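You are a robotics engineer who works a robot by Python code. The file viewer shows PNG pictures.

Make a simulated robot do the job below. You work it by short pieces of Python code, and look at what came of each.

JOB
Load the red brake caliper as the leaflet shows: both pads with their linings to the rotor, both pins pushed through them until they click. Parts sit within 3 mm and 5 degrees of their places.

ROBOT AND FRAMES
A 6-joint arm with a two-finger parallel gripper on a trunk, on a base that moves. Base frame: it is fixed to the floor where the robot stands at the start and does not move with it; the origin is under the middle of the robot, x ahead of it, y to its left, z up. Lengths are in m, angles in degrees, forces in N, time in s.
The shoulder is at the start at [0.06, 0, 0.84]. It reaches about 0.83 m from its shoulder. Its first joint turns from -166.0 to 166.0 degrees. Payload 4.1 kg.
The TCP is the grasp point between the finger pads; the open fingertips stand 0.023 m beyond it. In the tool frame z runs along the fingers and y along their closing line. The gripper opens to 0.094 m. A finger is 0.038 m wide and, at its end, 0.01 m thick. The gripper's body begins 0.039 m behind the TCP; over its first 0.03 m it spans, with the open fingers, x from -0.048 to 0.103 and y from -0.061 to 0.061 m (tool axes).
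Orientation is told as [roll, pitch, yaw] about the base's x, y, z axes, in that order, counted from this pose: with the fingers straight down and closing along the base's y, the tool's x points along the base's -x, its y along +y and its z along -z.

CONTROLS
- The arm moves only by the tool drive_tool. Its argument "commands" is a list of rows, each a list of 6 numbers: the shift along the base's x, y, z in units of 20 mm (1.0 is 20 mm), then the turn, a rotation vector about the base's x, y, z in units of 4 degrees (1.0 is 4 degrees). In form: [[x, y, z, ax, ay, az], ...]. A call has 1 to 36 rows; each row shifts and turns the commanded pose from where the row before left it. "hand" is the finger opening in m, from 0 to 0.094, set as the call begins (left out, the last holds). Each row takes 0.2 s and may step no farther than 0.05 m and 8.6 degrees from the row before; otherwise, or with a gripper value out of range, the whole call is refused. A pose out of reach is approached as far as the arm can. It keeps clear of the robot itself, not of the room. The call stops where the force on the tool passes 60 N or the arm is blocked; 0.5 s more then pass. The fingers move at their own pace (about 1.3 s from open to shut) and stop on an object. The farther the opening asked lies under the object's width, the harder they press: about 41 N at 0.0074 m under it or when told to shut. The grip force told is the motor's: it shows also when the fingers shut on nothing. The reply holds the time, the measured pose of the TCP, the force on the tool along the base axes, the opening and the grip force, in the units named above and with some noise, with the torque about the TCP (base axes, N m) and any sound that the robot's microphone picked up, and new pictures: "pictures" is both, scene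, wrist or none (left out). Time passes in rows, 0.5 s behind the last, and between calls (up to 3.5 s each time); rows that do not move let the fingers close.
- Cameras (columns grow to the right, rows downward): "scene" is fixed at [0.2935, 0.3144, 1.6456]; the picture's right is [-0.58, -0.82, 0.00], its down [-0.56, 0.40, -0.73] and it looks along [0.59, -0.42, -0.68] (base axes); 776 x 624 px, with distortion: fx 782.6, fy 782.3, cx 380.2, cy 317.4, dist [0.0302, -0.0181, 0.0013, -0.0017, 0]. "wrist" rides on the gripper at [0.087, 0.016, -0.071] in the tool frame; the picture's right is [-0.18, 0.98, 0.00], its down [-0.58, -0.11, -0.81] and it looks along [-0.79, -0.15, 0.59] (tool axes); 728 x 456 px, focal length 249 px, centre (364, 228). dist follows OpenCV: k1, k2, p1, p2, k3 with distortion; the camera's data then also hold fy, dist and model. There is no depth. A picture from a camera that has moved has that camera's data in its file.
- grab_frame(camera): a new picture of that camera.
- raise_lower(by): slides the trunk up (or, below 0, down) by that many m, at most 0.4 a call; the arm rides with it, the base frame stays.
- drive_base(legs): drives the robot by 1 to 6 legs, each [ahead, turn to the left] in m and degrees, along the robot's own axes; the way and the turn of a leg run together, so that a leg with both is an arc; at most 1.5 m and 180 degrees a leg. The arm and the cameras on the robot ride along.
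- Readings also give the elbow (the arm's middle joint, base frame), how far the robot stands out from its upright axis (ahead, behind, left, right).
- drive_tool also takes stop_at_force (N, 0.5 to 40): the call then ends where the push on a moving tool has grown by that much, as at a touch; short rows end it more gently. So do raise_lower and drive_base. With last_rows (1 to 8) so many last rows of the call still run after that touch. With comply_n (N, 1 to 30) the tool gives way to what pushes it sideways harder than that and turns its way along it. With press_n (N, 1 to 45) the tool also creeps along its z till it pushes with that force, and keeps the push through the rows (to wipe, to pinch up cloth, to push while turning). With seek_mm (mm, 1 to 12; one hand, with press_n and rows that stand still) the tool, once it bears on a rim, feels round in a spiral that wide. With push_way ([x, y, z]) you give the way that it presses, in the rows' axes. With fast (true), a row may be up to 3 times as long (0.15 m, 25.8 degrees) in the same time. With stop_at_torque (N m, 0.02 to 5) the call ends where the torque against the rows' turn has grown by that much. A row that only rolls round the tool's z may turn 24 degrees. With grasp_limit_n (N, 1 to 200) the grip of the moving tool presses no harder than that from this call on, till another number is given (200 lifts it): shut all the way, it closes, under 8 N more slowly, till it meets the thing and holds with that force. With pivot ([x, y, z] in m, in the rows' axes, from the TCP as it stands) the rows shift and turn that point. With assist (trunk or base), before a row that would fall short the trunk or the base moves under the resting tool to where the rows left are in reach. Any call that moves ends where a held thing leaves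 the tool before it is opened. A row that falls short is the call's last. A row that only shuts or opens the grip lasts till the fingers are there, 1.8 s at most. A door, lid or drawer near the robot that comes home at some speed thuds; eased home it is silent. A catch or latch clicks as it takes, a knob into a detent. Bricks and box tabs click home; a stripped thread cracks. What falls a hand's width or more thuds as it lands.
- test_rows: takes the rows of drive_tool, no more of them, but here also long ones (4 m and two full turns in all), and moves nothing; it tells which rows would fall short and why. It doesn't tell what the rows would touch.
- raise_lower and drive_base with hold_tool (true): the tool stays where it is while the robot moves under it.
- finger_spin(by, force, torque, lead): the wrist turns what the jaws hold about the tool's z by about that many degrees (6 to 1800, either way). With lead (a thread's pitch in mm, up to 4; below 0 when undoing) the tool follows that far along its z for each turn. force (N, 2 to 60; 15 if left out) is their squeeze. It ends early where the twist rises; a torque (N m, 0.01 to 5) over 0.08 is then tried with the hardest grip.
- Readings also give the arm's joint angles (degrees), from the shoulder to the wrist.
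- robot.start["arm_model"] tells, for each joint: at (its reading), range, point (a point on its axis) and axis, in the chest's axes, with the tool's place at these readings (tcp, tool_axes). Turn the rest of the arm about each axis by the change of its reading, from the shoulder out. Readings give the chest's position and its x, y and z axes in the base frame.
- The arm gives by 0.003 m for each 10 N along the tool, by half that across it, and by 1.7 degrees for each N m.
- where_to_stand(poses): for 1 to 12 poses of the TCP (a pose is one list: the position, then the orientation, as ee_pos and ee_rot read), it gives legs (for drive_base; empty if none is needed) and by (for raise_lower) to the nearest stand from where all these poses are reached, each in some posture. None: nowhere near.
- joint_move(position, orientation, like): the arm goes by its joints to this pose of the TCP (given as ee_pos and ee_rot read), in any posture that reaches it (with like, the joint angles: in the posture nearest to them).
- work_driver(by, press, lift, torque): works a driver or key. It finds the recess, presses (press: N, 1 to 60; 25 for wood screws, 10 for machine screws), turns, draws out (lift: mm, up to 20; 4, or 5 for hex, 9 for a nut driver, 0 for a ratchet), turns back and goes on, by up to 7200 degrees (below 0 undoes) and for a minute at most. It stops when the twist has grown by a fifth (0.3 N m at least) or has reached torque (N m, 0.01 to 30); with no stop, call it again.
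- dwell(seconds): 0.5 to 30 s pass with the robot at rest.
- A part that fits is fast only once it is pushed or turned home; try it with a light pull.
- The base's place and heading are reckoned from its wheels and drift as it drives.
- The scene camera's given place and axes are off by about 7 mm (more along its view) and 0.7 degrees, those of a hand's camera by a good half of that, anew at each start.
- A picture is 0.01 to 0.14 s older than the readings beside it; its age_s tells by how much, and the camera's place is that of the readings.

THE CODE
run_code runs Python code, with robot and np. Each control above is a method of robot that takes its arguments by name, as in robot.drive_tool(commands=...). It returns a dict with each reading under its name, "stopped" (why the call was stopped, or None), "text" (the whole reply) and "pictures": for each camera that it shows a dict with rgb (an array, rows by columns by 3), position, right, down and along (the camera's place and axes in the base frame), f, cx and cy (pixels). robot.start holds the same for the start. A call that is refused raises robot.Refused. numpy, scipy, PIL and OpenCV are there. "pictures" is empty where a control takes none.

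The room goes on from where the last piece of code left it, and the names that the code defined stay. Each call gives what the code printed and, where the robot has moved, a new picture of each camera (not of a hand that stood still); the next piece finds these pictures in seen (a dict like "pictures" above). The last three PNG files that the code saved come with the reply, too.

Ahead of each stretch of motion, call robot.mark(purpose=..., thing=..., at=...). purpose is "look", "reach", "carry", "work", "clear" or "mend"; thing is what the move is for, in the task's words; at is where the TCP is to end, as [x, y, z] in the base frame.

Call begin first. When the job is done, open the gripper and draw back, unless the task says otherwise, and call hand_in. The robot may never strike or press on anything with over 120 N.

Request:
begin()

```text
The code runs in /workdir/runs/start0.
time: 0.0
ee_pos: [0.4253, -0.1898, 1.1227]
ee_rot: [0.0, 0.0, 0.0]
force: [0.0, 1.0, -0.5]
ft_torque: [0.02, 0.0, -0.02]
width: 0.0939
gripper_force: 0.1
joint angles: [27.5, 15.3, 0.0, 51.2, 0.0, 113.5, -27.5]
elbow: [0.1634, -0.0551, 1.1324]
trunk travel left (down, up): [-0.27, 0.32]
robot x, y, heading: [-0.0022, -0.001, -0.1]
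stands out: [0.476, 0.255, 0.276, 0.268]
chest position: [0.0005, 0.0013, 0.8412]
chest axes: [[1.0, 0.0, 0.0], [0.0, 1.0, 0.0], [0.0, 0.0, 1.0]]
at 0 s; pictures: scene, wrist
```

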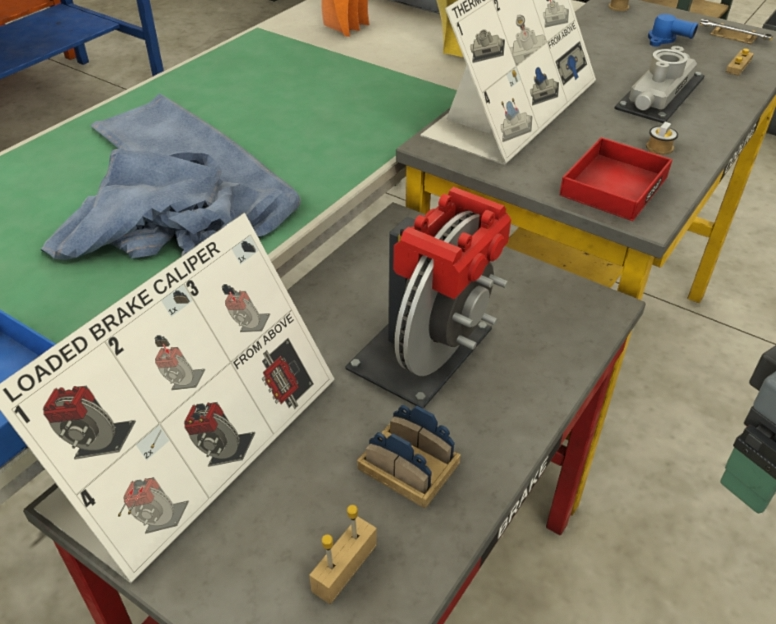

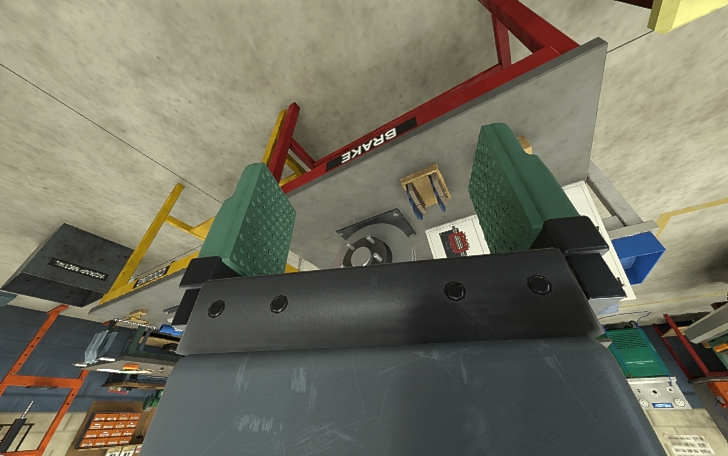

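```python
from PIL import Image
import cv2, json
print(robot.start.keys())
print(robot.start['arm_model'])
for k,v in robot.start['pictures'].items():
    print(k,{a:b for a,b in v.items() if a!='rgb'})
def crop(img,box,s,name):
    im=Image.fromarray(np.clip(img,0,255).astype(np.uint8)).crop(box)
    im=im.resize((int(im.width*s),int(im.height*s)),Image.BICUBIC); im.save(name)
fr=[robot.grab_frame(camera='scene') for i in range(8)]
print(fr[0].keys())
sc=np.mean([f['pictures']['scene']['rgb'].astype(float) for f in fr],0)
SC=fr[0]['pictures']['scene']
crop(sc,(0,200,350,600),3.5,'a.png')
crop(sc,(330,170,530,420),5,'b.png')
crop(sc,(290,390,480,620),5.5,'c.png')
```

```text
dict_keys(['stopped', 'text', 'time', 'ee_pos', 'ee_rot', 'force', 'ft_torque', 'width', 'gripper_force', 'joint angles', 'elbow', 'trunk travel left (down, up)', 'robot x, y, heading', 'stands out', 'chest position', 'chest axes', 'pictures', 'arm_model'])
{'at': [27.55, 15.3, 0.0, 51.16, 0.0, 113.53, -27.55], 'range': [[-164.0, 164.0], [-84.0, 118.0], [0.0, 0.0], [2.0, 147.0], [-164.0, 164.0], [-115.0, 115.0], [-172.0, 172.0]], 'point': [[0.06, 0.0, -0.1608], [0.06, 0.0, 0.0001], [0.0819, -0.0114, 0.0904], [0.164, -0.0543, 0.2916], [0.2388, -0.0933, 0.3679], [0.425, -0.1904, 0.4593], [0.425, -0.1904, 0.3893]], 'axis': [[0.0, 0.0, -1.0], [0.4625, 0.8866, 0.0], [0.0, 0.0, 0.0], [0.4625, 0.8866, 0.0], [0.8129, -0.424, 0.3993], [0.4625, 0.8866, 0.0], [0.0, -0.0001, -1.0]], 'slides': [False, False, False, False, False, False, False], 'tcp': [0.425, -0.1904, 0.2823], 'tool_axes': [[-1.0, 0.0, 0.0], [0.0, 1.0, -0.0001], [0.0, -0.0001, -1.0]]}
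scene {'position': array([0.2935, 0.3144, 1.6456]), 'right': array([-0.579 , -0.8153,  0.    ]), 'down': array([-0.5579,  0.3962, -0.7292]), 'along': array([ 0.5945, -0.4222, -0.6843]), 'f': 782.6, 'cx': 380.2, 'cy': 317.4, 'fy': 782.3, 'dist': array([ 0.0302, -0.0181,  0.0013, -0.0017,  0.    ]), 'model': 'radial', 'age_s': 0.045}
wrist {'position': array([ 0.3384, -0.1732,  1.1925]), 'right': array([0.1836, 0.983 , 0.0012]), 'down': array([ 0.5812, -0.1095,  0.8064]), 'along': array([ 0.7928, -0.1473, -0.5914]), 'f': 249.2, 'cx': 364.0, 'cy': 228.0, 'age_s': 0.026}
dict_keys(['stopped', 'text', 'taken', 'pictures'])
at 0 s; pictures: a.png, b.png, c.png
```

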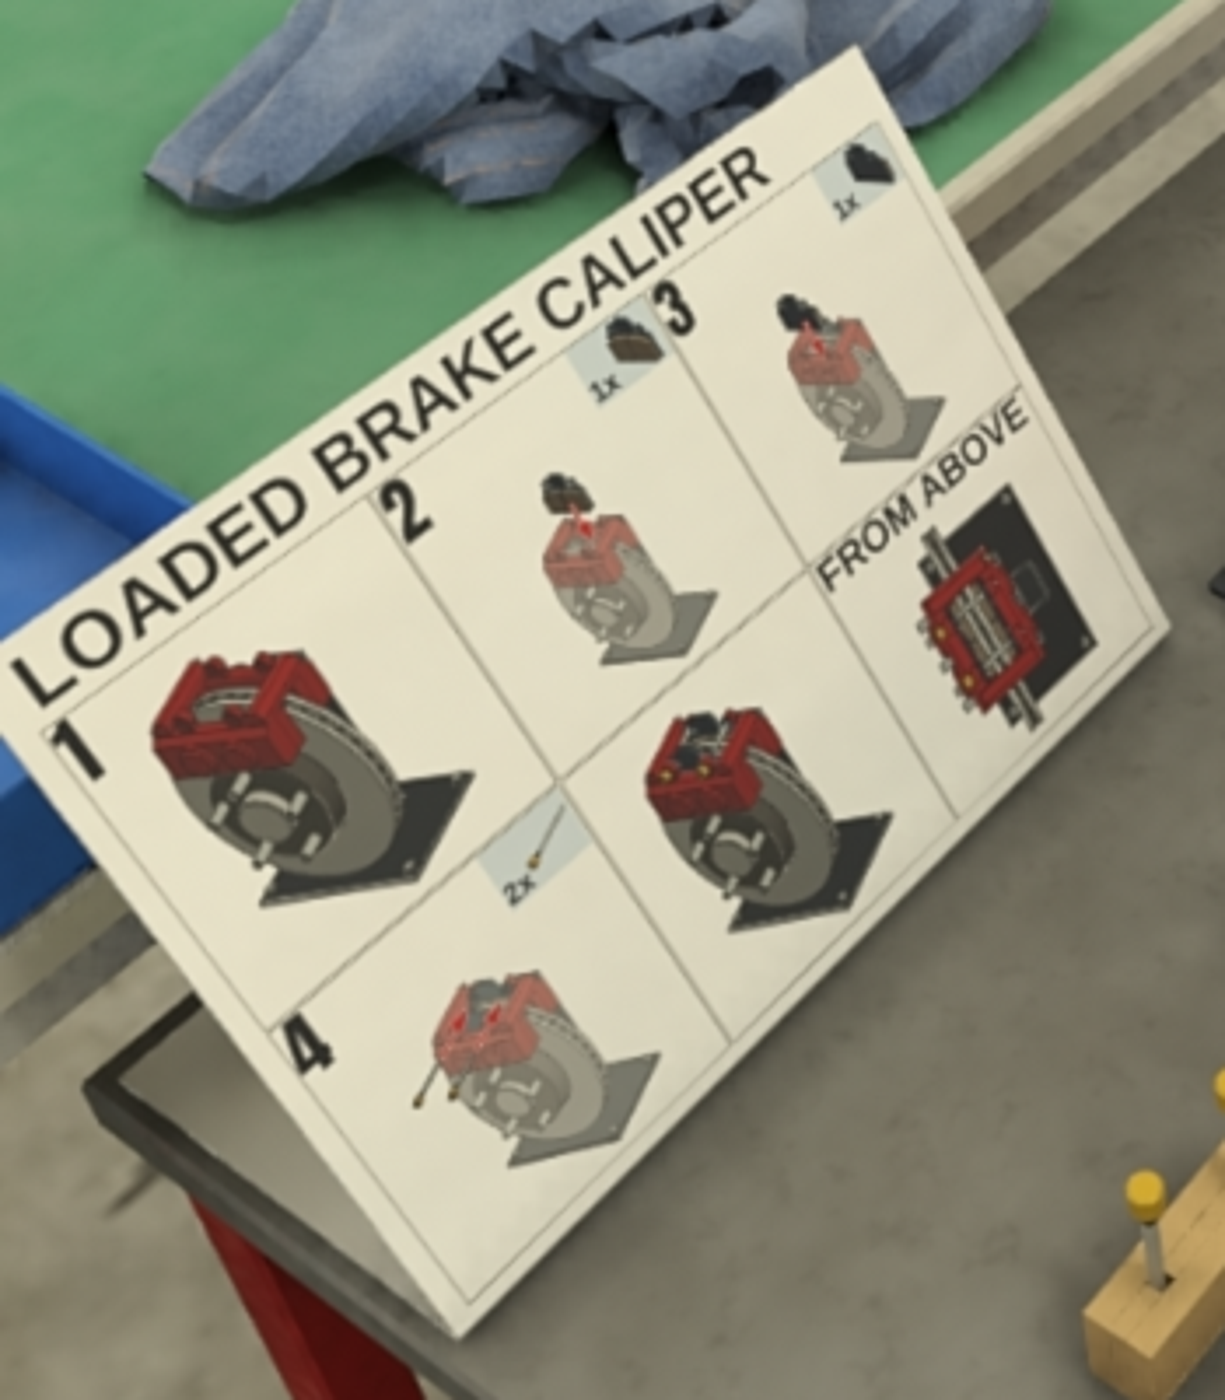

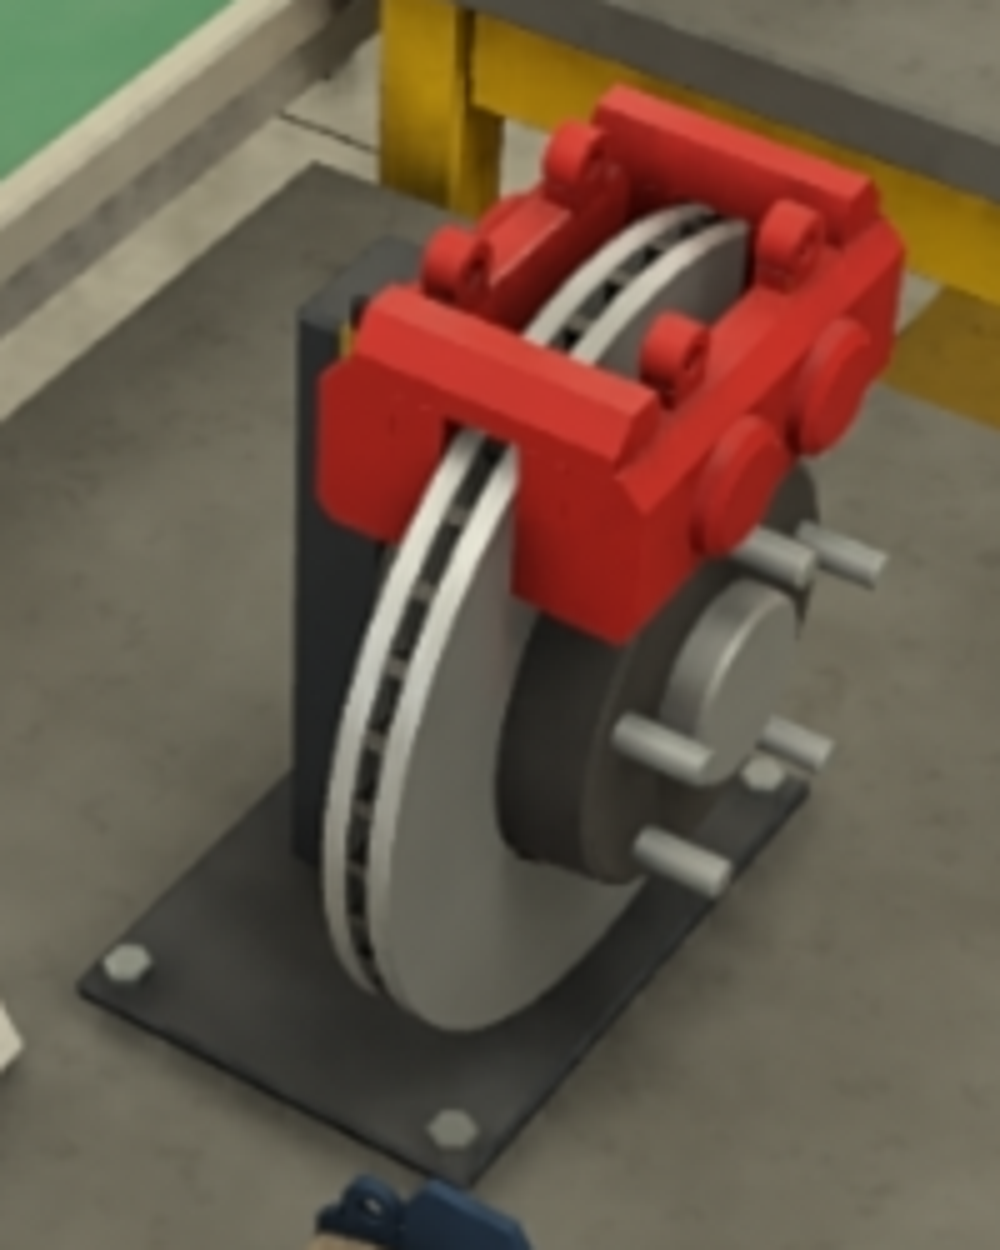

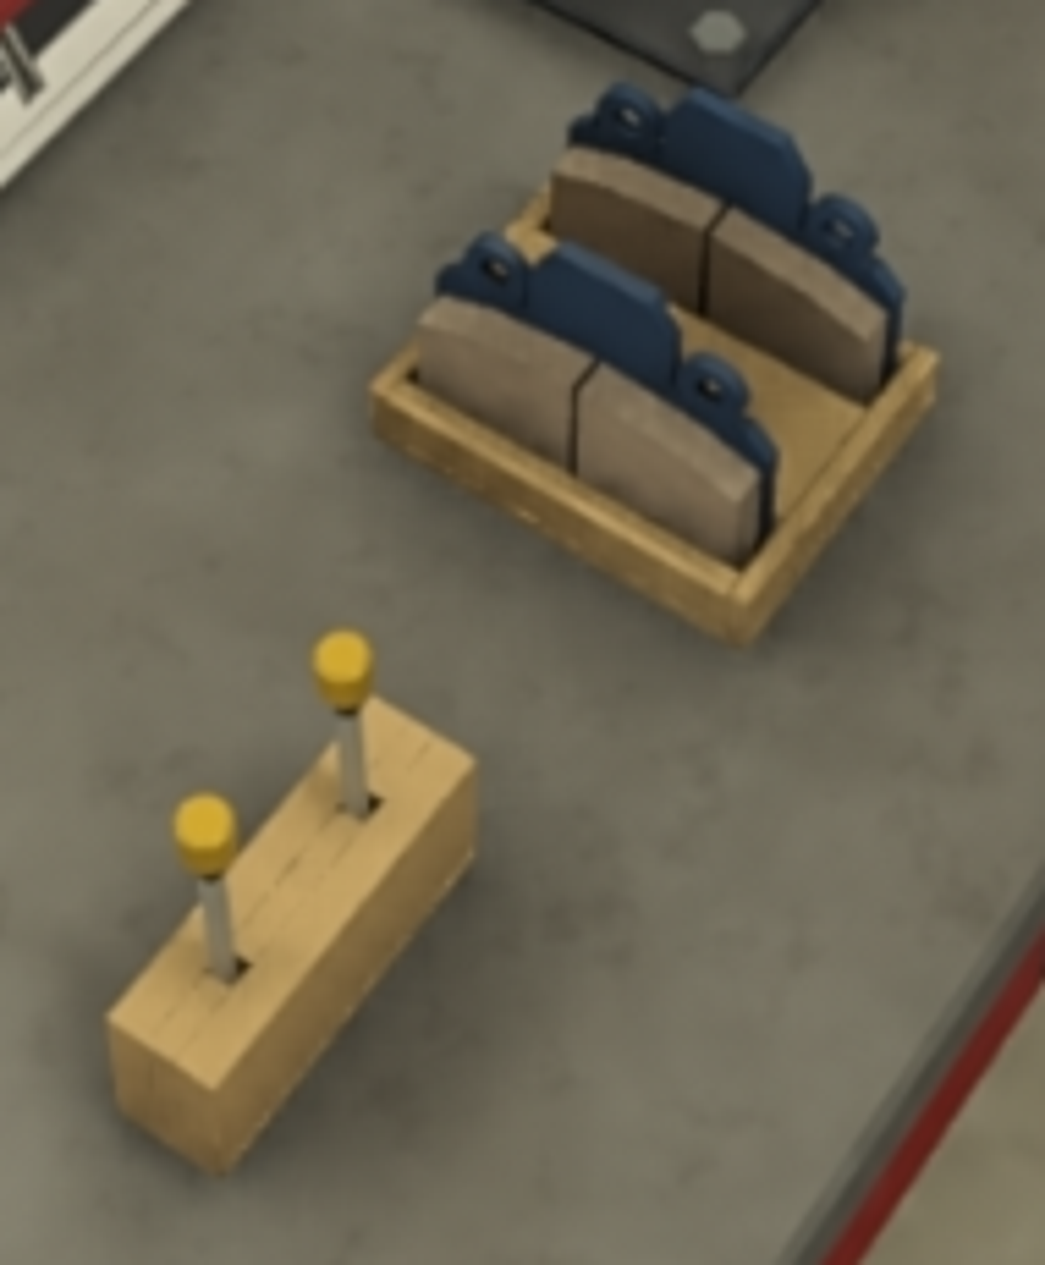

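```python
fr=[robot.grab_frame(camera='scene') for i in range(16)]
sc=np.mean([f['pictures']['scene']['rgb'].astype(float) for f in fr],0)
fw=[robot.grab_frame(camera='wrist') for i in range(16)]
W0=dict(fw[0]['pictures']['wrist']); W0['rgb']=np.mean([f['pictures']['wrist']['rgb'].astype(float) for f in fw],0)
print([f['pictures']['wrist']['position'] for f in fw[:5]])
src=np.float32([[-3,383],[245,213],[334,379],[131,582]])
dst=np.float32([[0,0],[1600,0],[1600,1200],[0,1200]])
H=cv2.getPerspectiveTransform(src,dst)
Image.fromarray(np.clip(cv2.warpPerspective(sc,H,(1600,1200),flags=cv2.INTER_LANCZOS4),0,255).astype(np.uint8)).save('a.png')
crop(W0['rgb'],(320,110,560,280),6,'b.png')
```

```text
[array([ 0.3384, -0.1732,  1.1925]), array([ 0.3384, -0.1732,  1.1925]), array([ 0.3384, -0.1732,  1.1925]), array([ 0.3384, -0.1732,  1.1925]), array([ 0.3384, -0.1732,  1.1925])]
at 0 s; pictures: a.png, b.png
```

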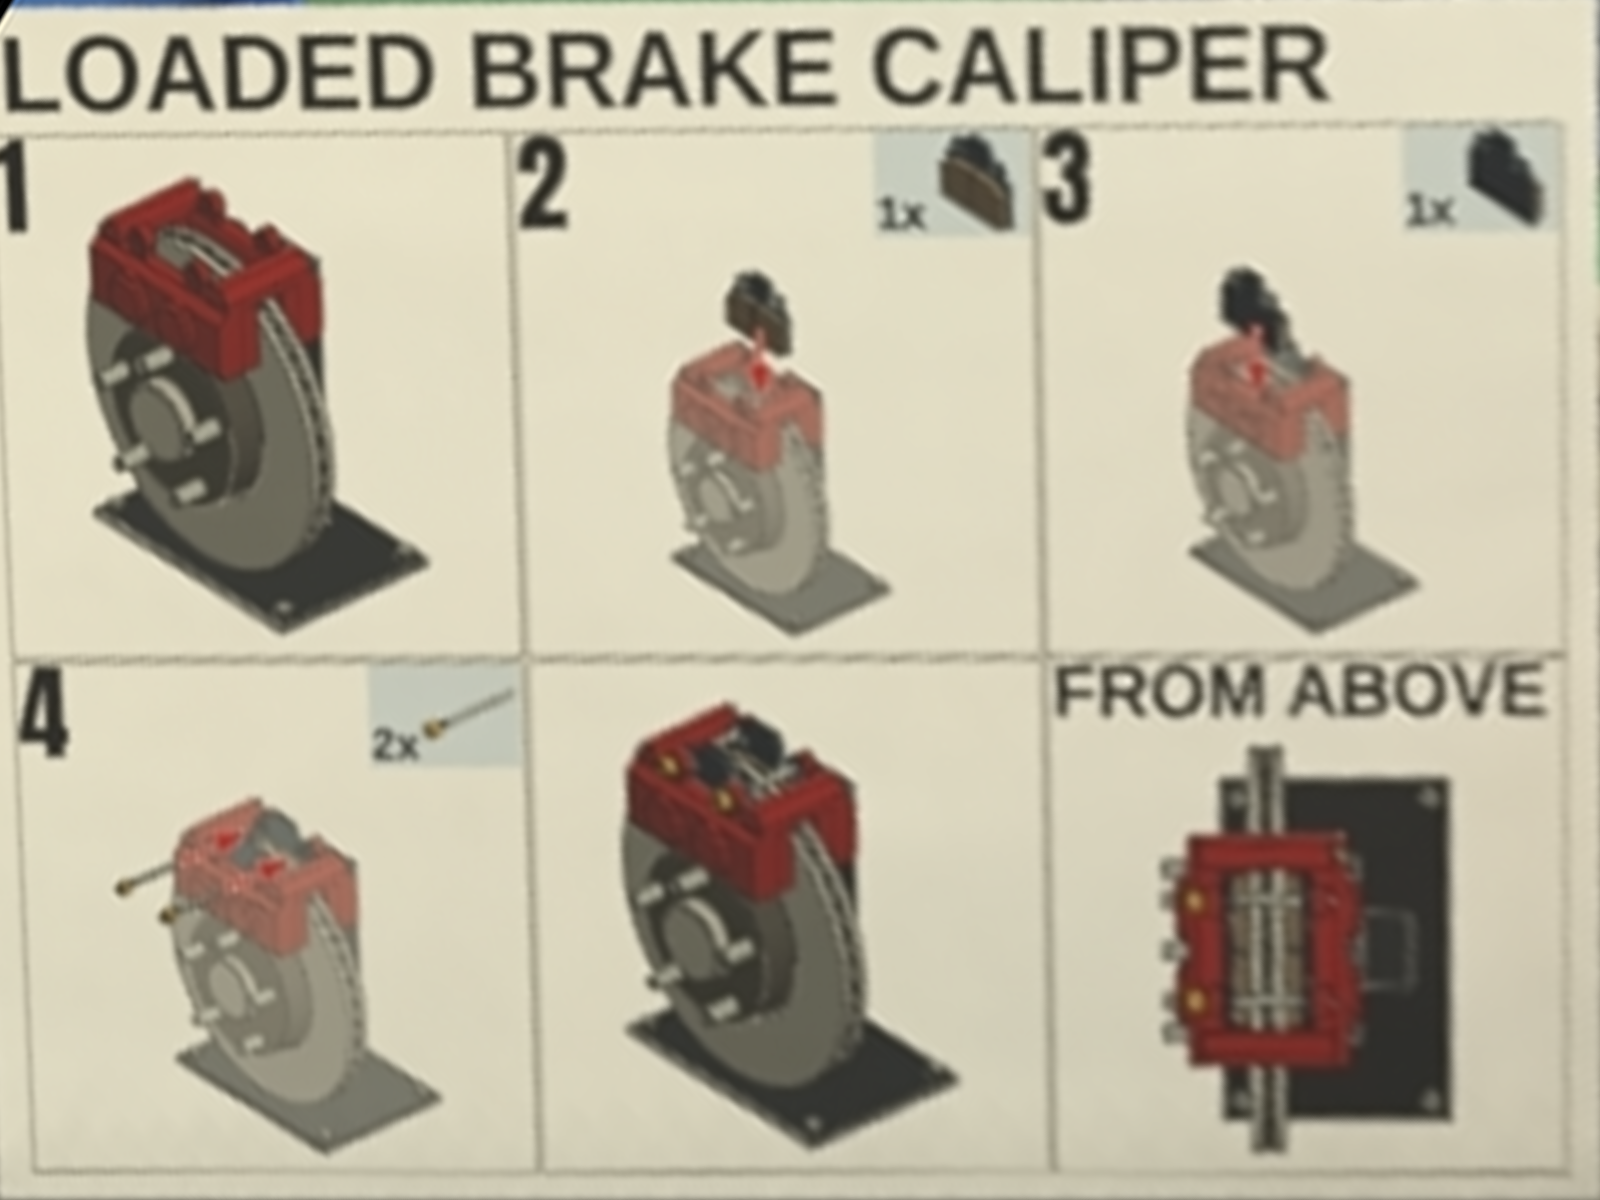

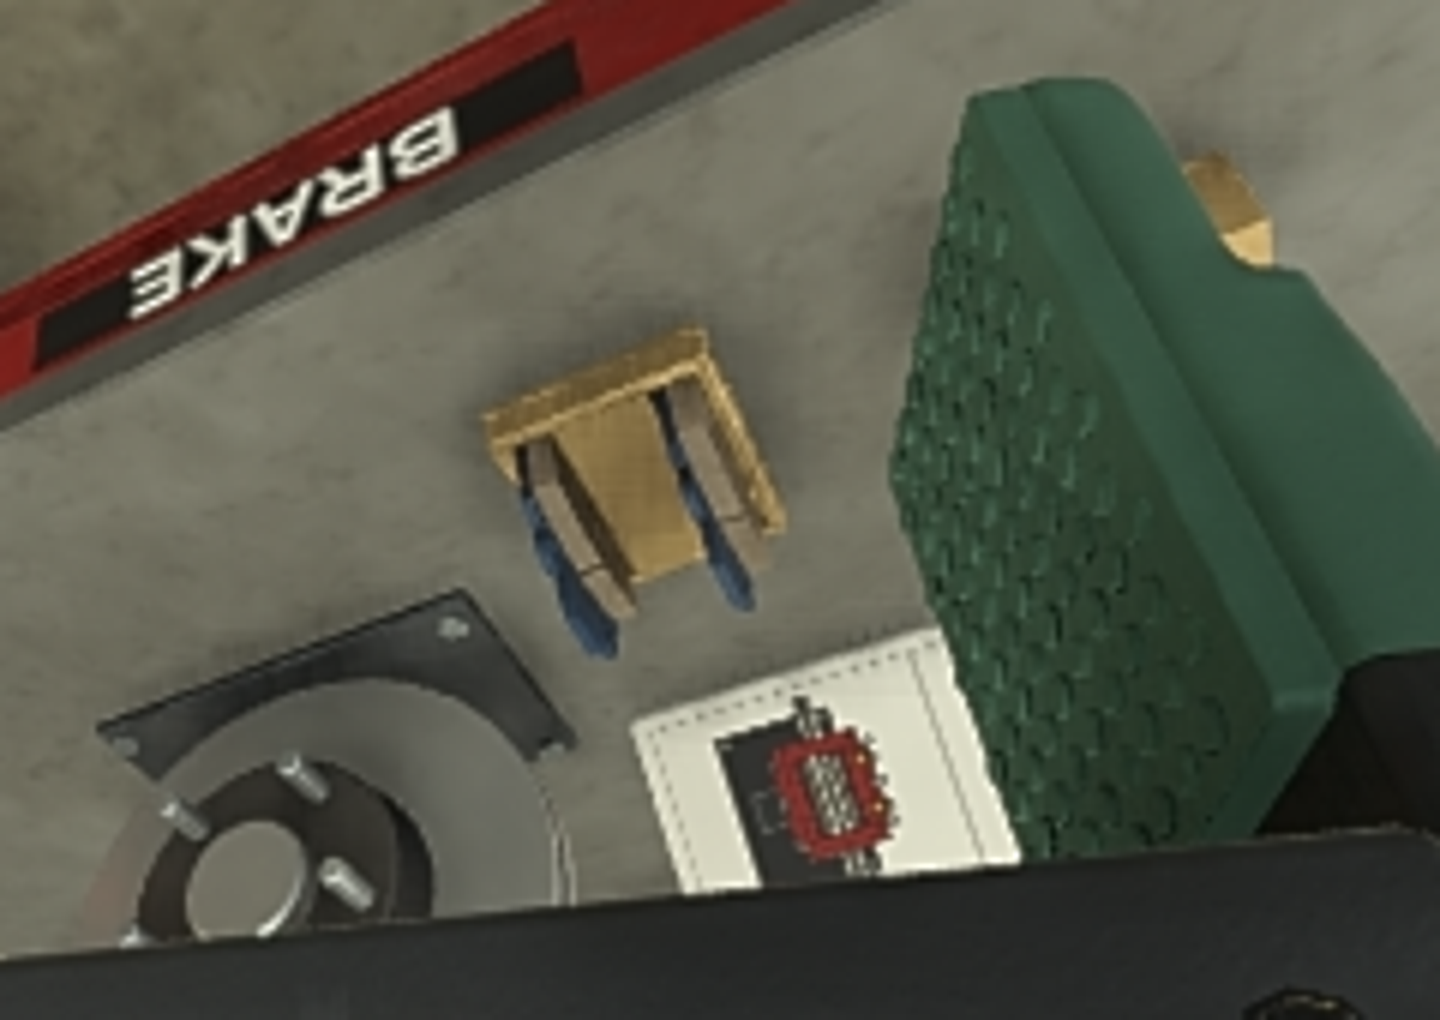

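```python
from scipy.spatial.transform import Rotation as Rot
from scipy.optimize import least_squares
np.set_printoptions(precision=4,suppress=True,linewidth=150)
S0=dict(SC); S0['rgb']=sc
def ray(c,uv):
    u,v=uv
    if 'dist' in c:
        K=np.array([[c['f'],0,c['cx']],[0,c['fy'],c['cy']],[0,0,1]])
        x,y=cv2.undistortPoints(np.array([[[u,v]]],float),K,np.array(c['dist']))[0,0]
    else: x,y=(u-c['cx'])/c['f'],(v-c['cy'])/c['f']
    d=x*c['right']+y*c['down']+c['along']; return np.array(c['position']),d/np.linalg.norm(d)
def proj(c,P):
    P=np.atleast_2d(P)-c['position']; q=np.c_[P@c['right'],P@c['down'],P@c['along']]
    if 'dist' in c:
        K=np.array([[c['f'],0,c['cx']],[0,c['fy'],c['cy']],[0,0,1]])
        return cv2.projectPoints(q,np.zeros(3),np.zeros(3),K,np.array(c['dist']))[0][:,0]
    return q[:,:2]/q[:,2:]*c['f']+[c['cx'],c['cy']]
def tri(obs):
    A=np.zeros((3,3));b=np.zeros(3)
    for c,uv in obs:
        o,d=ray(c,uv);M=np.eye(3)-np.outer(d,d);A+=M;b+=M@o
    P=np.linalg.solve(A,b)
    return P,[np.round(proj(c,P)[0]-uv,1) for c,uv in obs]
def onz(c,uv,z):
    o,d=ray(c,uv);return o+d*(z-o[2])/d[2]
sb=lambda x,y:np.array([330+x/5,170+y/5]); s_c=lambda x,y:np.array([290+x/5.5,390+y/5.5]); wb=lambda x,y:np.array([320+x/6,110+y/6])
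for n,a,b in [('tray top',s_c(742,597),wb(706,365)),('tray bot',s_c(742,645),wb(700,327)),('tray top r',s_c(940,355),wb(490,447)),('tray top far l',s_c(370,388),wb(787,530)),('b1',sb(452,1128),wb(455,628)),('b2',sb(762,773),wb(124,745)),('b3',sb(126,962),wb(552,750)),('groove1',s_c(590,375),wb(735,518)),('groove2',s_c(718,218),wb(590,570)),('leaf',(333.5,179+200),wb(633,722))]:
    print(n,*tri([(S0,a),(W0,b)]))
```

```text
tray top [ 0.7438 -0.0787  0.7541] [array([0.1, 1.5]), array([-0.3,  0.8])]
tray bot [ 0.7417 -0.0781  0.7357] [array([0.2, 1.9]), array([-0.4,  1. ])]
tray top r [ 0.7701 -0.1622  0.7561] [array([-0. ,  1.8]), array([-0.4,  1. ])]
tray top far l [ 0.8473 -0.0398  0.7522] [array([-0. ,  2.2]), array([-0.5,  1.1])]
b1 [ 0.8943 -0.1863  0.747 ] [array([-0.3,  2.3]), array([-0.5,  1.1])]
b2 [ 0.9593 -0.3651  0.7463] [array([-0.6,  1.9]), array([-0.6,  0.9])]
b3 [ 1.0095 -0.1448  0.745 ] [array([-0.5,  2.7]), array([-0.6,  1.2])]
groove1 [ 0.7971 -0.0713  0.7871] [array([-0. ,  2.7]), array([-0.6,  1.4])]
groove2 [ 0.8191 -0.1274  0.7853] [array([-0.2,  2.3]), array([-0.5,  1.1])]
leaf [ 1.0063 -0.1016  0.7355] [array([-0.5,  3.2]), array([-0.7,  1.4])]
at 0 s; pictures: none, as the robot has not moved
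```

```python
from PIL import ImageDraw
def zoom(c,box,s,name,pts=None,lines=None,gamma=1.0,tick=10):
    img=255*(np.clip(c['rgb'],0,255)/255.)**gamma
    im=Image.fromarray(img.astype(np.uint8)).crop(box)
    im=im.resize((int(im.width*s),int(im.height*s)),Image.LANCZOS); d=ImageDraw.Draw(im)
    for x in range(box[0]//tick*tick,box[2],tick):
        X=(x-box[0])*s; d.line([X,0,X,8],fill='white'); d.text((X+2,8),str(x),fill='white')
    for y in range(box[1]//tick*tick,box[3],tick):
        Y=(y-box[1])*s; d.line([0,Y,8,Y],fill='white'); d.text((10,Y-5),str(y),fill='white')
    if pts is not None:
        for p in (proj(c,np.array(pts))-box[:2])*s: d.ellipse([p[0]-2,p[1]-2,p[0]+2,p[1]+2],fill='cyan')
    if lines is not None:
        for L in lines:
            q=(proj(c,np.array(L))-box[:2])*s; d.line([tuple(x) for x in q],fill='cyan')
    im.save(name)
zoom(S0,(385,180,520,305),10,'a.png')
zoom(S0,(250,330,320,415),14,'b.png')
zoom(W0,(170,100,630,300),3.4,'c.png',gamma=.7,tick=20)
for n,p in [('fr',(643,301)),('front',(440,615)),('backr',(394,202)),('backl',(24,510))]: print(n,onz(S0,p,0.735))
```

```text
fr [ 0.8545 -0.6439  0.735 ]
front [ 0.6152 -0.0028  0.735 ]
backr [ 1.3459 -0.4672  0.735 ]
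backl [1.0536 0.3586 0.735 ]
at 0 s; pictures: a.png, b.png, c.png
```

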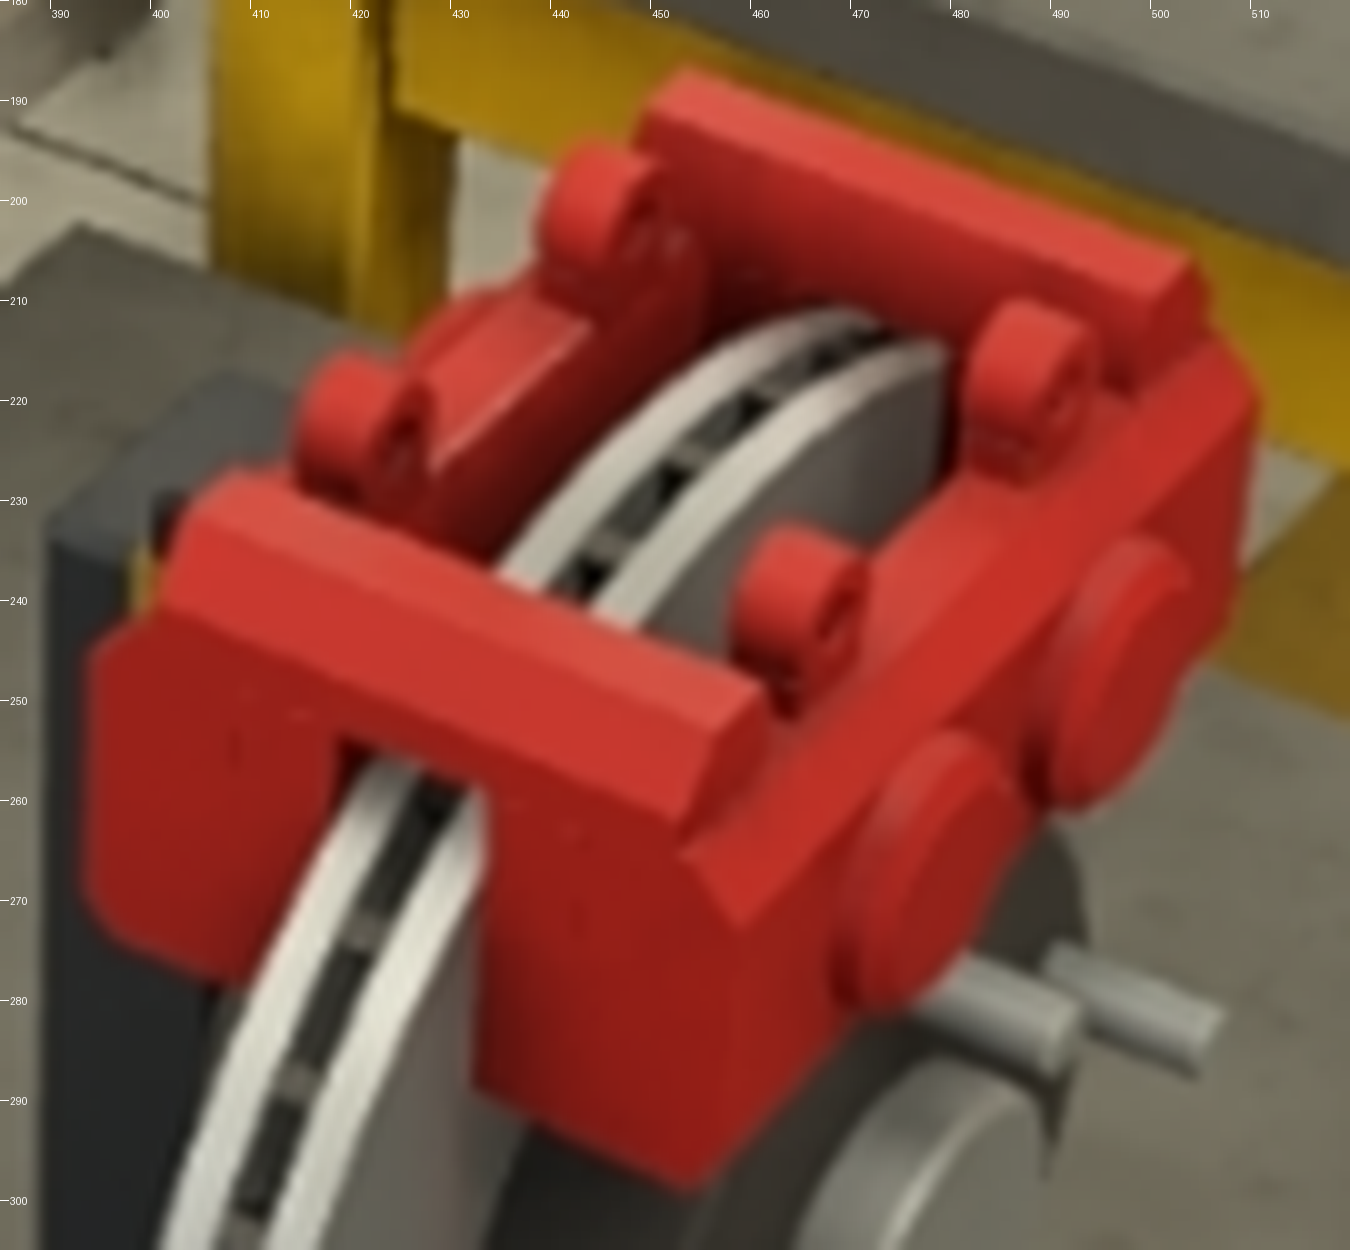

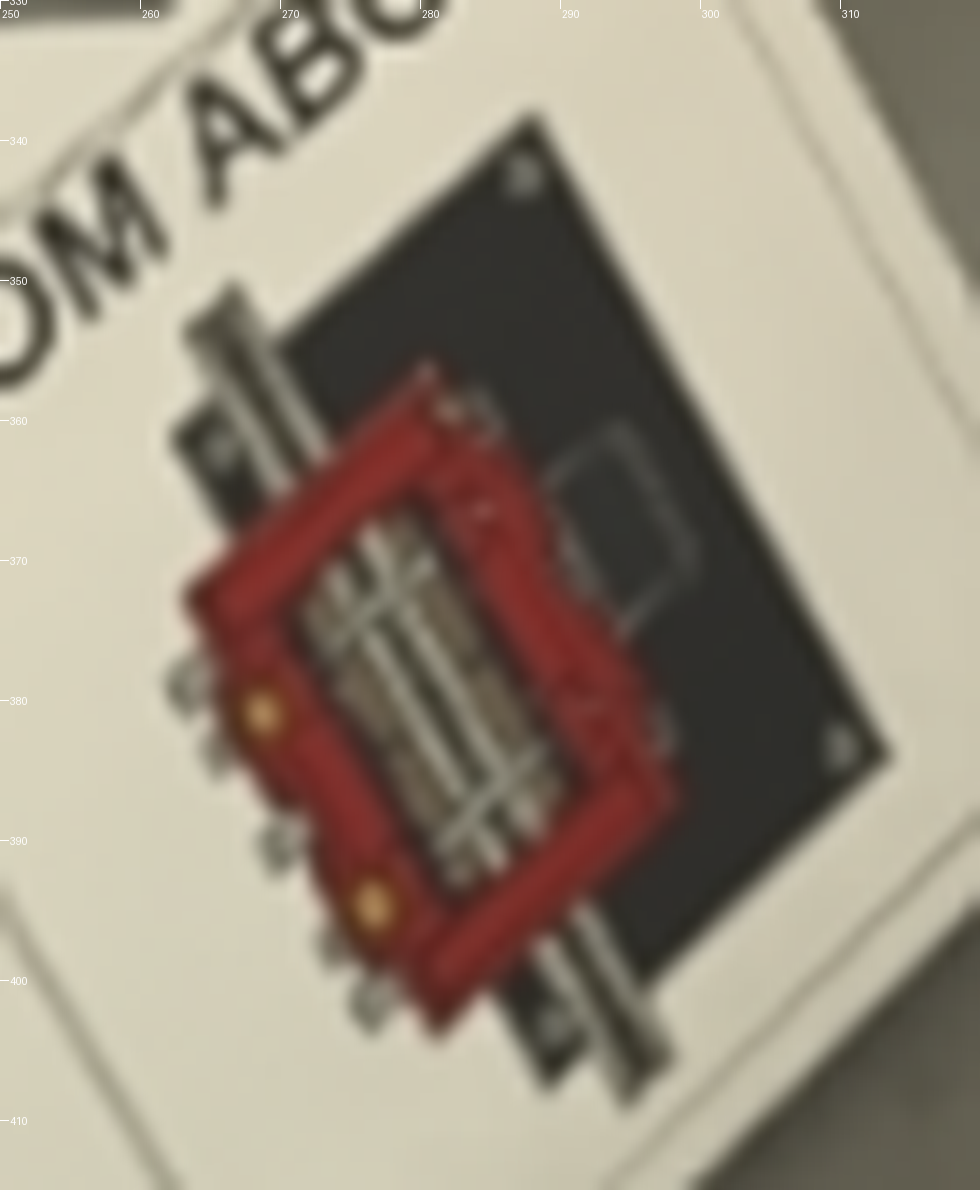

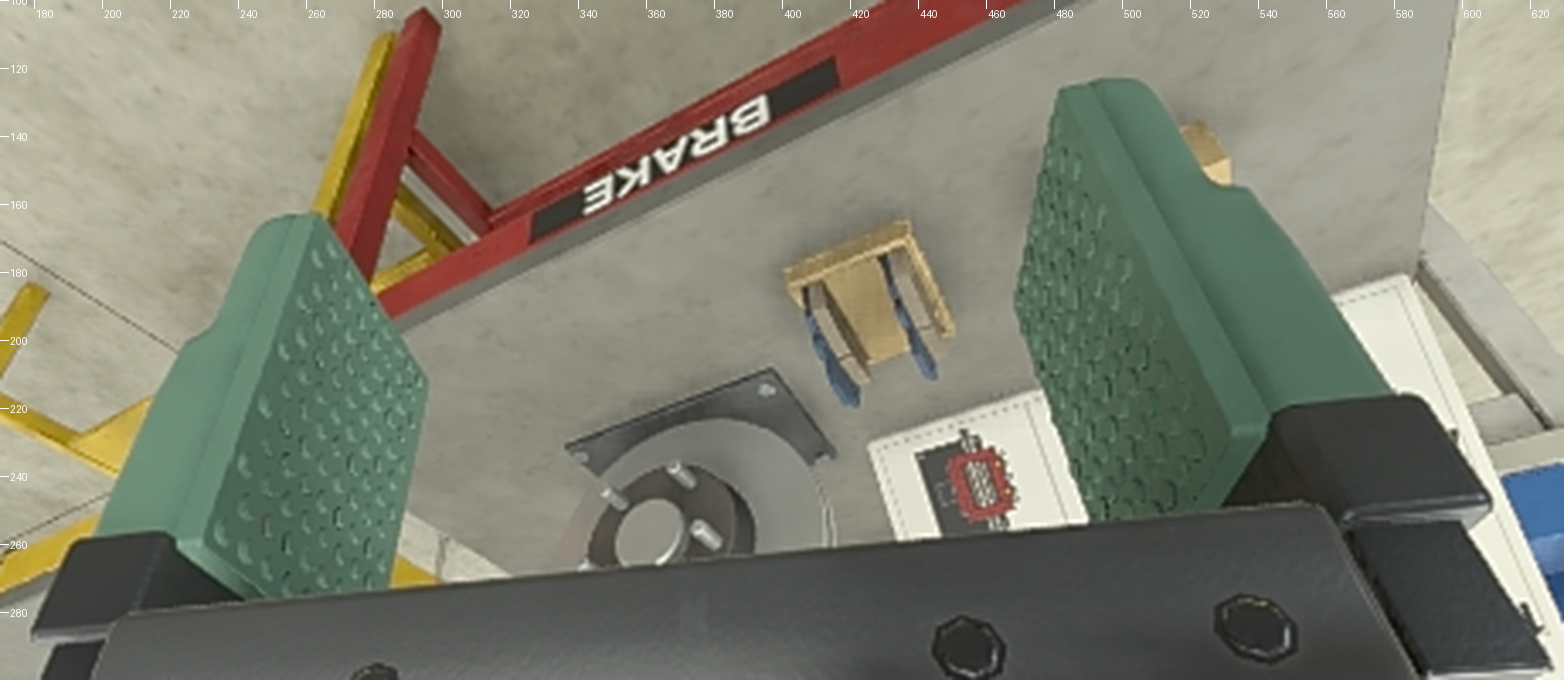

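```python
za=lambda x,y:np.array([385+x/10,180+y/10])
b1,b2,b3=[onz(S0,p,0.746) for p in (sb(452,1128),sb(762,773),sb(126,962))]
print(b1,b2,b3,np.degrees(np.arctan2(*(b3-b1)[1::-1])),np.degrees(np.arctan2(*(b1-b2)[1::-1])))
th=np.radians(20.2); U=np.array([np.cos(th),np.sin(th),0]); V=np.array([-np.sin(th),np.cos(th),0]); Z=np.array([0,0,1.])
O=(b1+b2)/2; O[2]=0
def onplane(c,uv,p,n):
    o,d=ray(c,uv); return o+d*((p-o)@n)/(d@n)
def sym(a,b):
    f=lambda x:np.r_[proj(S0,O+x[0]*U+x[1]*V+x[2]*Z)[0]-a,proj(S0,O+x[0]*U-x[1]*V+x[2]*Z)[0]-b]
    r=least_squares(f,[0,.03,1]);return r.x,r.fun
for n,a,b in [('hole outer',(832,624),(1062,398)),('hole inner',(402,444),(640,220)),('body edge',(742,925),(1260,400)),('body top',(685,855),(1212,325)),('bridge top outer',(722,732),(1188,254)),('bridge top inner',(764,690),(1150,292)),('bridge far outer',(190,512),(688,64)),('bridge far in',(232,470),(650,102)),('piston',(935,885),(1128,685))]:
    print(n,*sym(za(*a),za(*b)))
# fingers
R0=np.diag([-1.,1,-1]); t0=np.array(robot.start['ee_pos'])
wc=lambda x,y:np.array([170+x/3.4,100+y/3.4])
for p,y in [((1060,90),.047),((1014,300),.047),((1232,440),.047),((322,214),-.047),((428,380),-.047),((202,545),-.047)]:
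    print(R0.T@(onplane(W0,wc(*p),t0+[0,y,0],np.array([0,1,0]))-t0))
# pads
for n,g,pts in [('pad1',onz(S0,s_c(598,364),0.787),[(497,268),(711,387),(556,256),(655,310),(450,297),(760,475)]),('pad2',onz(S0,s_c(727,205),0.787),[(630,118),(838,230),(690,100),(785,150),(578,145),(887,315)])]:
    for p in pts:
        P=onplane(S0,s_c(*p),g,V); print(n,P,(P-g)@U)
# pin block
bb=onz(S0,s_c(222,1178),.735); top=onplane(S0,s_c(214,1090),bb,U);print(bb,top)
for p in [(214,1090),(476,762),(107,1018),(228,970),(360,806)]: print(onz(S0,s_c(*p),top[2]))
for b,t,n in [((225,972),(204,820),(211,868)),((357,808),(343,655),(348,702))]:
    B=onz(S0,s_c(*b),top[2]); nn=S0['along']*[1,1,0]
    print(B,onplane(S0,s_c(*t),B,nn),onplane(S0,s_c(*n),B,nn))
```

```text
[ 0.8983 -0.19    0.746 ] [ 0.9624 -0.3692  0.746 ] [ 1.0131 -0.1481  0.746 ] 20.022045229467338 109.67146133381013
hole outer [-0.0231  0.0312  1.0081] [ 0.2046  0.2008 -0.2119 -0.208 ]
hole inner [0.0443 0.0318 1.0103] [-0.0714 -0.0768  0.0739  0.0796]
body edge [-0.0346  0.0713  0.9888] [ 0.4696  0.4466 -0.5088 -0.484 ]
body top [-0.0257  0.0722  0.9974] [ 0.3246  0.3147 -0.3521 -0.3414]
bridge top outer [-0.0248  0.0644  1.0129] [-0.0947 -0.0931  0.1019  0.1002]
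bridge top inner [-0.0248  0.0535  1.0128] [-0.1288 -0.1266  0.1369  0.1346]
bridge far outer [0.0567 0.065  1.0137] [ 0.1419  0.1557 -0.1525 -0.1672]
bridge far in [0.0568 0.0541 1.0136] [ 0.3134  0.3439 -0.3328 -0.365 ]
piston [-0.0402  0.027   0.9684] [ 0.1879  0.1746 -0.1936 -0.18  ]
[0.0329 0.047  0.0074]
[0.003 0.047 0.008]
[ 0.0327  0.047  -0.0353]
[ 0.0161 -0.047   0.0302]
[-0.0227 -0.047   0.0304]
[ 0.0163 -0.047  -0.025 ]
pad1 [ 0.8304 -0.0672  0.803 ] 0.029999624305660336
pad1 [ 0.7721 -0.0886  0.8023] -0.03211842149039204
pad1 [ 0.8142 -0.0731  0.82  ] 0.012775111526899622
pad1 [ 0.7875 -0.0829  0.8199] -0.015625097386257426
pad1 [ 0.8437 -0.0623  0.7811] 0.04423658277950536
pad1 [ 0.758  -0.0938  0.7786] -0.04708048078784944
pad2 [ 0.851  -0.1232  0.801 ] 0.029700495037176457
pad2 [ 0.7931 -0.1445  0.7997] -0.03199076137482688
pad2 [ 0.8346 -0.1292  0.8197] 0.012309072438775416
pad2 [ 0.8085 -0.1389  0.8193] -0.015503842615066687
pad2 [ 0.8655 -0.1179  0.7797] 0.045229999324946694
pad2 [ 0.7783 -0.15    0.7771] -0.04771342393654457
[0.7033 0.0976 0.735 ] [0.7033 0.0977 0.7744]
[0.7033 0.0977 0.7744]
[0.7358 0.0058 0.7744]
[0.7309 0.1077 0.7744]
[0.7252 0.08   0.7744]
[0.7419 0.0338 0.7744]
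[0.7252 0.0808 0.7744] [0.7262 0.0823 0.8365] [0.7259 0.0818 0.8175]
[0.7418 0.0346 0.7744] [0.7428 0.036  0.836 ] [0.7425 0.0355 0.8176]
at 0 s; pictures: none, as the robot has not moved
```

```python
AM=robot.start['arm_model']; AT=np.array(AM['at']); RG=np.array(AM['range']); PT=np.array(AM['point']); AX=np.array(AM['axis']); IDX=[0,1,3,4,5,6]
def rod(a,t):
    K=np.array([[0,-a[2],a[1]],[a[2],0,-a[0]],[-a[1],a[0],0]]);return np.eye(3)+np.sin(t)*K+(1-np.cos(t))*K@K
def fk(q):
    R=np.eye(3);t=np.zeros(3)
    for k,i in enumerate(IDX):
        Ri=rod(AX[i]/np.linalg.norm(AX[i]),np.radians(q[k]-AT[i])); t=t+R@(PT[i]-Ri@PT[i]); R=R@Ri
    return R@np.array(AM['tcp'])+t,R@np.array(AM['tool_axes']).T
def Rz(a): return rod(Z,np.radians(a))
def ik(p,R,chest,hd,q0):
    pl=Rz(-hd)@(p-chest);Rl=Rz(-hd)@R
    def f(q):
        a,b=fk(q);return np.r_[a-pl,0.2*(b-Rl).ravel()]
    r=least_squares(f,q0,method='lm',max_nfev=300);return r.x,np.linalg.norm(r.fun)
def Rdown(yaw): return Rz(yaw)@R0
Rh=np.c_[Z,np.cross(U,Z),U]
C=O+0.016*U
uvz=lambda u,v,z:u*U+v*V+z*Z
print(C@U,C@V)
poses={'pad1':(uvz(.724,-.349,.825),Rdown(20)),'pad2':(uvz(.724,-.409,.825),Rdown(20)),
'in_hi':(C+.026*U+1.14*Z,Rdown(110)),'out_hi':(C-.026*U+1.14*Z,Rdown(-70)),'pin1':(uvz(.708,-.175,.85),Rdown(110)),
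'h0L':(C-.17*U+.031*V+1.017*Z,Rh),'h1R':(C-.065*U-.031*V+1.017*Z,Rh)}
for bu,bv,hd,h in [(.2,-.36,-20,1.1),(.22,-.32,-20,1.12),(.25,-.30,-20,1.1),(.25,-.30,-20,.95),(.18,-.45,-20,1.1),(.18,-.45,-20,.9)]:
    print(bu,bv,hd,h,uvz(bu,bv,0))
    for n,(p,R) in poses.items():
        q,e=ik(p,R,uvz(bu,bv,h),hd,[0,30,70,0,80,0] if n[0]!='h' else [20,30,110,60,60,130]);print('  ',n,q.round(0),round(e,4))
```

```text
0.7925731921894302 -0.5836048457598836
0.2 -0.36 -20 1.1 [ 0.312  -0.2688  0.    ]
   pad1 [-46.  52.  95.   0.  33.   6.] 0.0
   pad2 [-39.  51.  96.   0.  33.  -1.] 0.0
   in_hi [ -22.   52.   36.    0.   93. -108.] 0.0
   out_hi [-21.  36.  62.   0.  82.  71.] 0.0
   pin1 [-66.  52.  88.   0.  40. -64.] 0.0
   h0L [ -3.  31. 145. 142.  87.   3.] 0.0
   h1R [ -5.  39. 121. 143.  74.  12.] 0.0
0.22 -0.32 -20 1.12 [ 0.317  -0.2244  0.    ]
   pad1 [-41.  52. 100.   0.  28.   1.] 0.0
   pad2 [-34.  52.  99.   0.  28.  -6.] 0.0
   in_hi [ -18.   49.   44.    0.   87. -112.] 0.0
   out_hi [-16.  36.  66.   0.  78.  66.] 0.0
   pin1 [-63.  51.  96.   0.  33. -67.] 0.0
   h0L [  7.  36. 141. 133.  88.   2.] 0.0
   h1R [  2.  43. 118. 136.  76.  13.] 0.0
0.25 -0.3 -20 1.1 [ 0.3382 -0.1952  0.    ]
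   pad1 [-39.  46. 108.   0.  26.  -1.] 0.0
   pad2 [-31.  47. 107.   0.  26.  -9.] 0.0
   in_hi [ -15.   43.   51.    0.   86. -115.] 0.0
   out_hi [-13.  31.  70.   0.  79.  63.] 0.0
   pin1 [-62.  44. 106.   0.  30. -68.] 0.0
   h0L [ 15.  31. 143. 125.  87.   5.] 0.0
   h1R [  7.  39. 121. 131.  76.  15.] 0.0
0.25 -0.3 -20 0.95 [ 0.3382 -0.1952  0.    ]
   pad1 [-39.  25. 110.   0.  45.  -1.] 0.0
   pad2 [-31.  26. 109.   0.  45.  -9.] 0.0
   in_hi [ -15.   51.   13.    0.  114. -115.] 0.0273
   out_hi [-13.  39.  31.   0. 110.  63.] 0.0
   pin1 [ 118. -136.  106.  180.  150.  -68.] 0.0
   h0L [ 15.  -1. 144. 119.  70.  32.] 0.0
   h1R [  7.  16. 121. 124.  63.  34.] 0.0
0.18 -0.45 -20 1.1 [ 0.3243 -0.3602  0.    ]
   pad1 [-56.  56.  85.   0.  38.  16.] 0.0
   pad2 [-49.  55.  89.   0.  36.   9.] 0.0
   in_hi [-31.  51.  37.   0.  92. -99.] 0.0
   out_hi [-30.  35.  63.   0.  81.  80.] 0.0
   pin1 [ -73.   62.   68. -180.  -50.  123.] 0.0
   h0L [-24.  30. 149. 164.  89.   0.] 0.0
   h1R [-19.  37. 126. 158.  74.   6.] 0.0
0.18 -0.45 -20 0.9 [ 0.3243 -0.3602  0.    ]
   pad1 [-56.  34.  85.   0.  60.  16.] 0.0
   pad2 [-49.  32.  89.   0.  59.   9.] 0.0
   in_hi [-31.  48.  13.   0. 113. -99.] 0.0688
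   out_hi [-30.  46.  13.   0. 119.  80.] 0.0324
   pin1 [ 107. -111.   64.   -0.  227. -237.] 0.0
   h0L [-24. -16. 147. 156.  44.  18.] 0.0
   h1R [-19.   6. 124. 149.  45.  23.] 0.0
at 0 s; pictures: none, as the robot has not moved
```

```python
VIEWS={}
def snap(cam,n=8):
    fs=[robot.grab_frame(camera=cam)['pictures'][cam] for i in range(n)]
    c=dict(fs[-1]); c['rgb']=np.mean([f['rgb'].astype(np.float32) for f in fs],0); return c
def rec(name,r):
    VIEWS[name]={'w':snap('wrist'),'s':snap('scene'),'r':{k:v for k,v in r.items() if k!='pictures'}}
VIEWS['start']={'w':W0,'s':S0,'r':{k:v for k,v in robot.start.items() if k!='pictures'}}
robot.mark(purpose='reach',thing='first brake pad',at=[0.555,-0.625,1.123])
r=robot.drive_base(legs=[[0.08,-37],[0.32,0]]); print(r['text'])
rec('base',r)
```

```text
time: 4.0
ee_pos: [0.5872, -0.6149, 1.1222]
ee_rot: [0.0, 0.0, -34.9]
force: [0.7, -0.6, -0.5]
ft_torque: [0.08, 0.01, 0.0]
width: 0.0939
gripper_force: 0.0
joint angles: [27.6, 15.3, 0.0, 51.2, 0.0, 113.5, -27.6]
elbow: [0.4494, -0.3536, 1.1295]
trunk travel left (down, up): [-0.27, 0.32]
robot x, y, heading: [0.3477, -0.2141, -34.8]
stands out: [0.476, 0.263, 0.276, 0.268]
chest position: [0.3491, -0.215, 0.8403]
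chest axes: [[0.8203, -0.5719, -0.0003], [0.5719, 0.8203, 0.0], [0.0002, -0.0001, 1.0]]
at 4 s; pictures: scene, wrist
```

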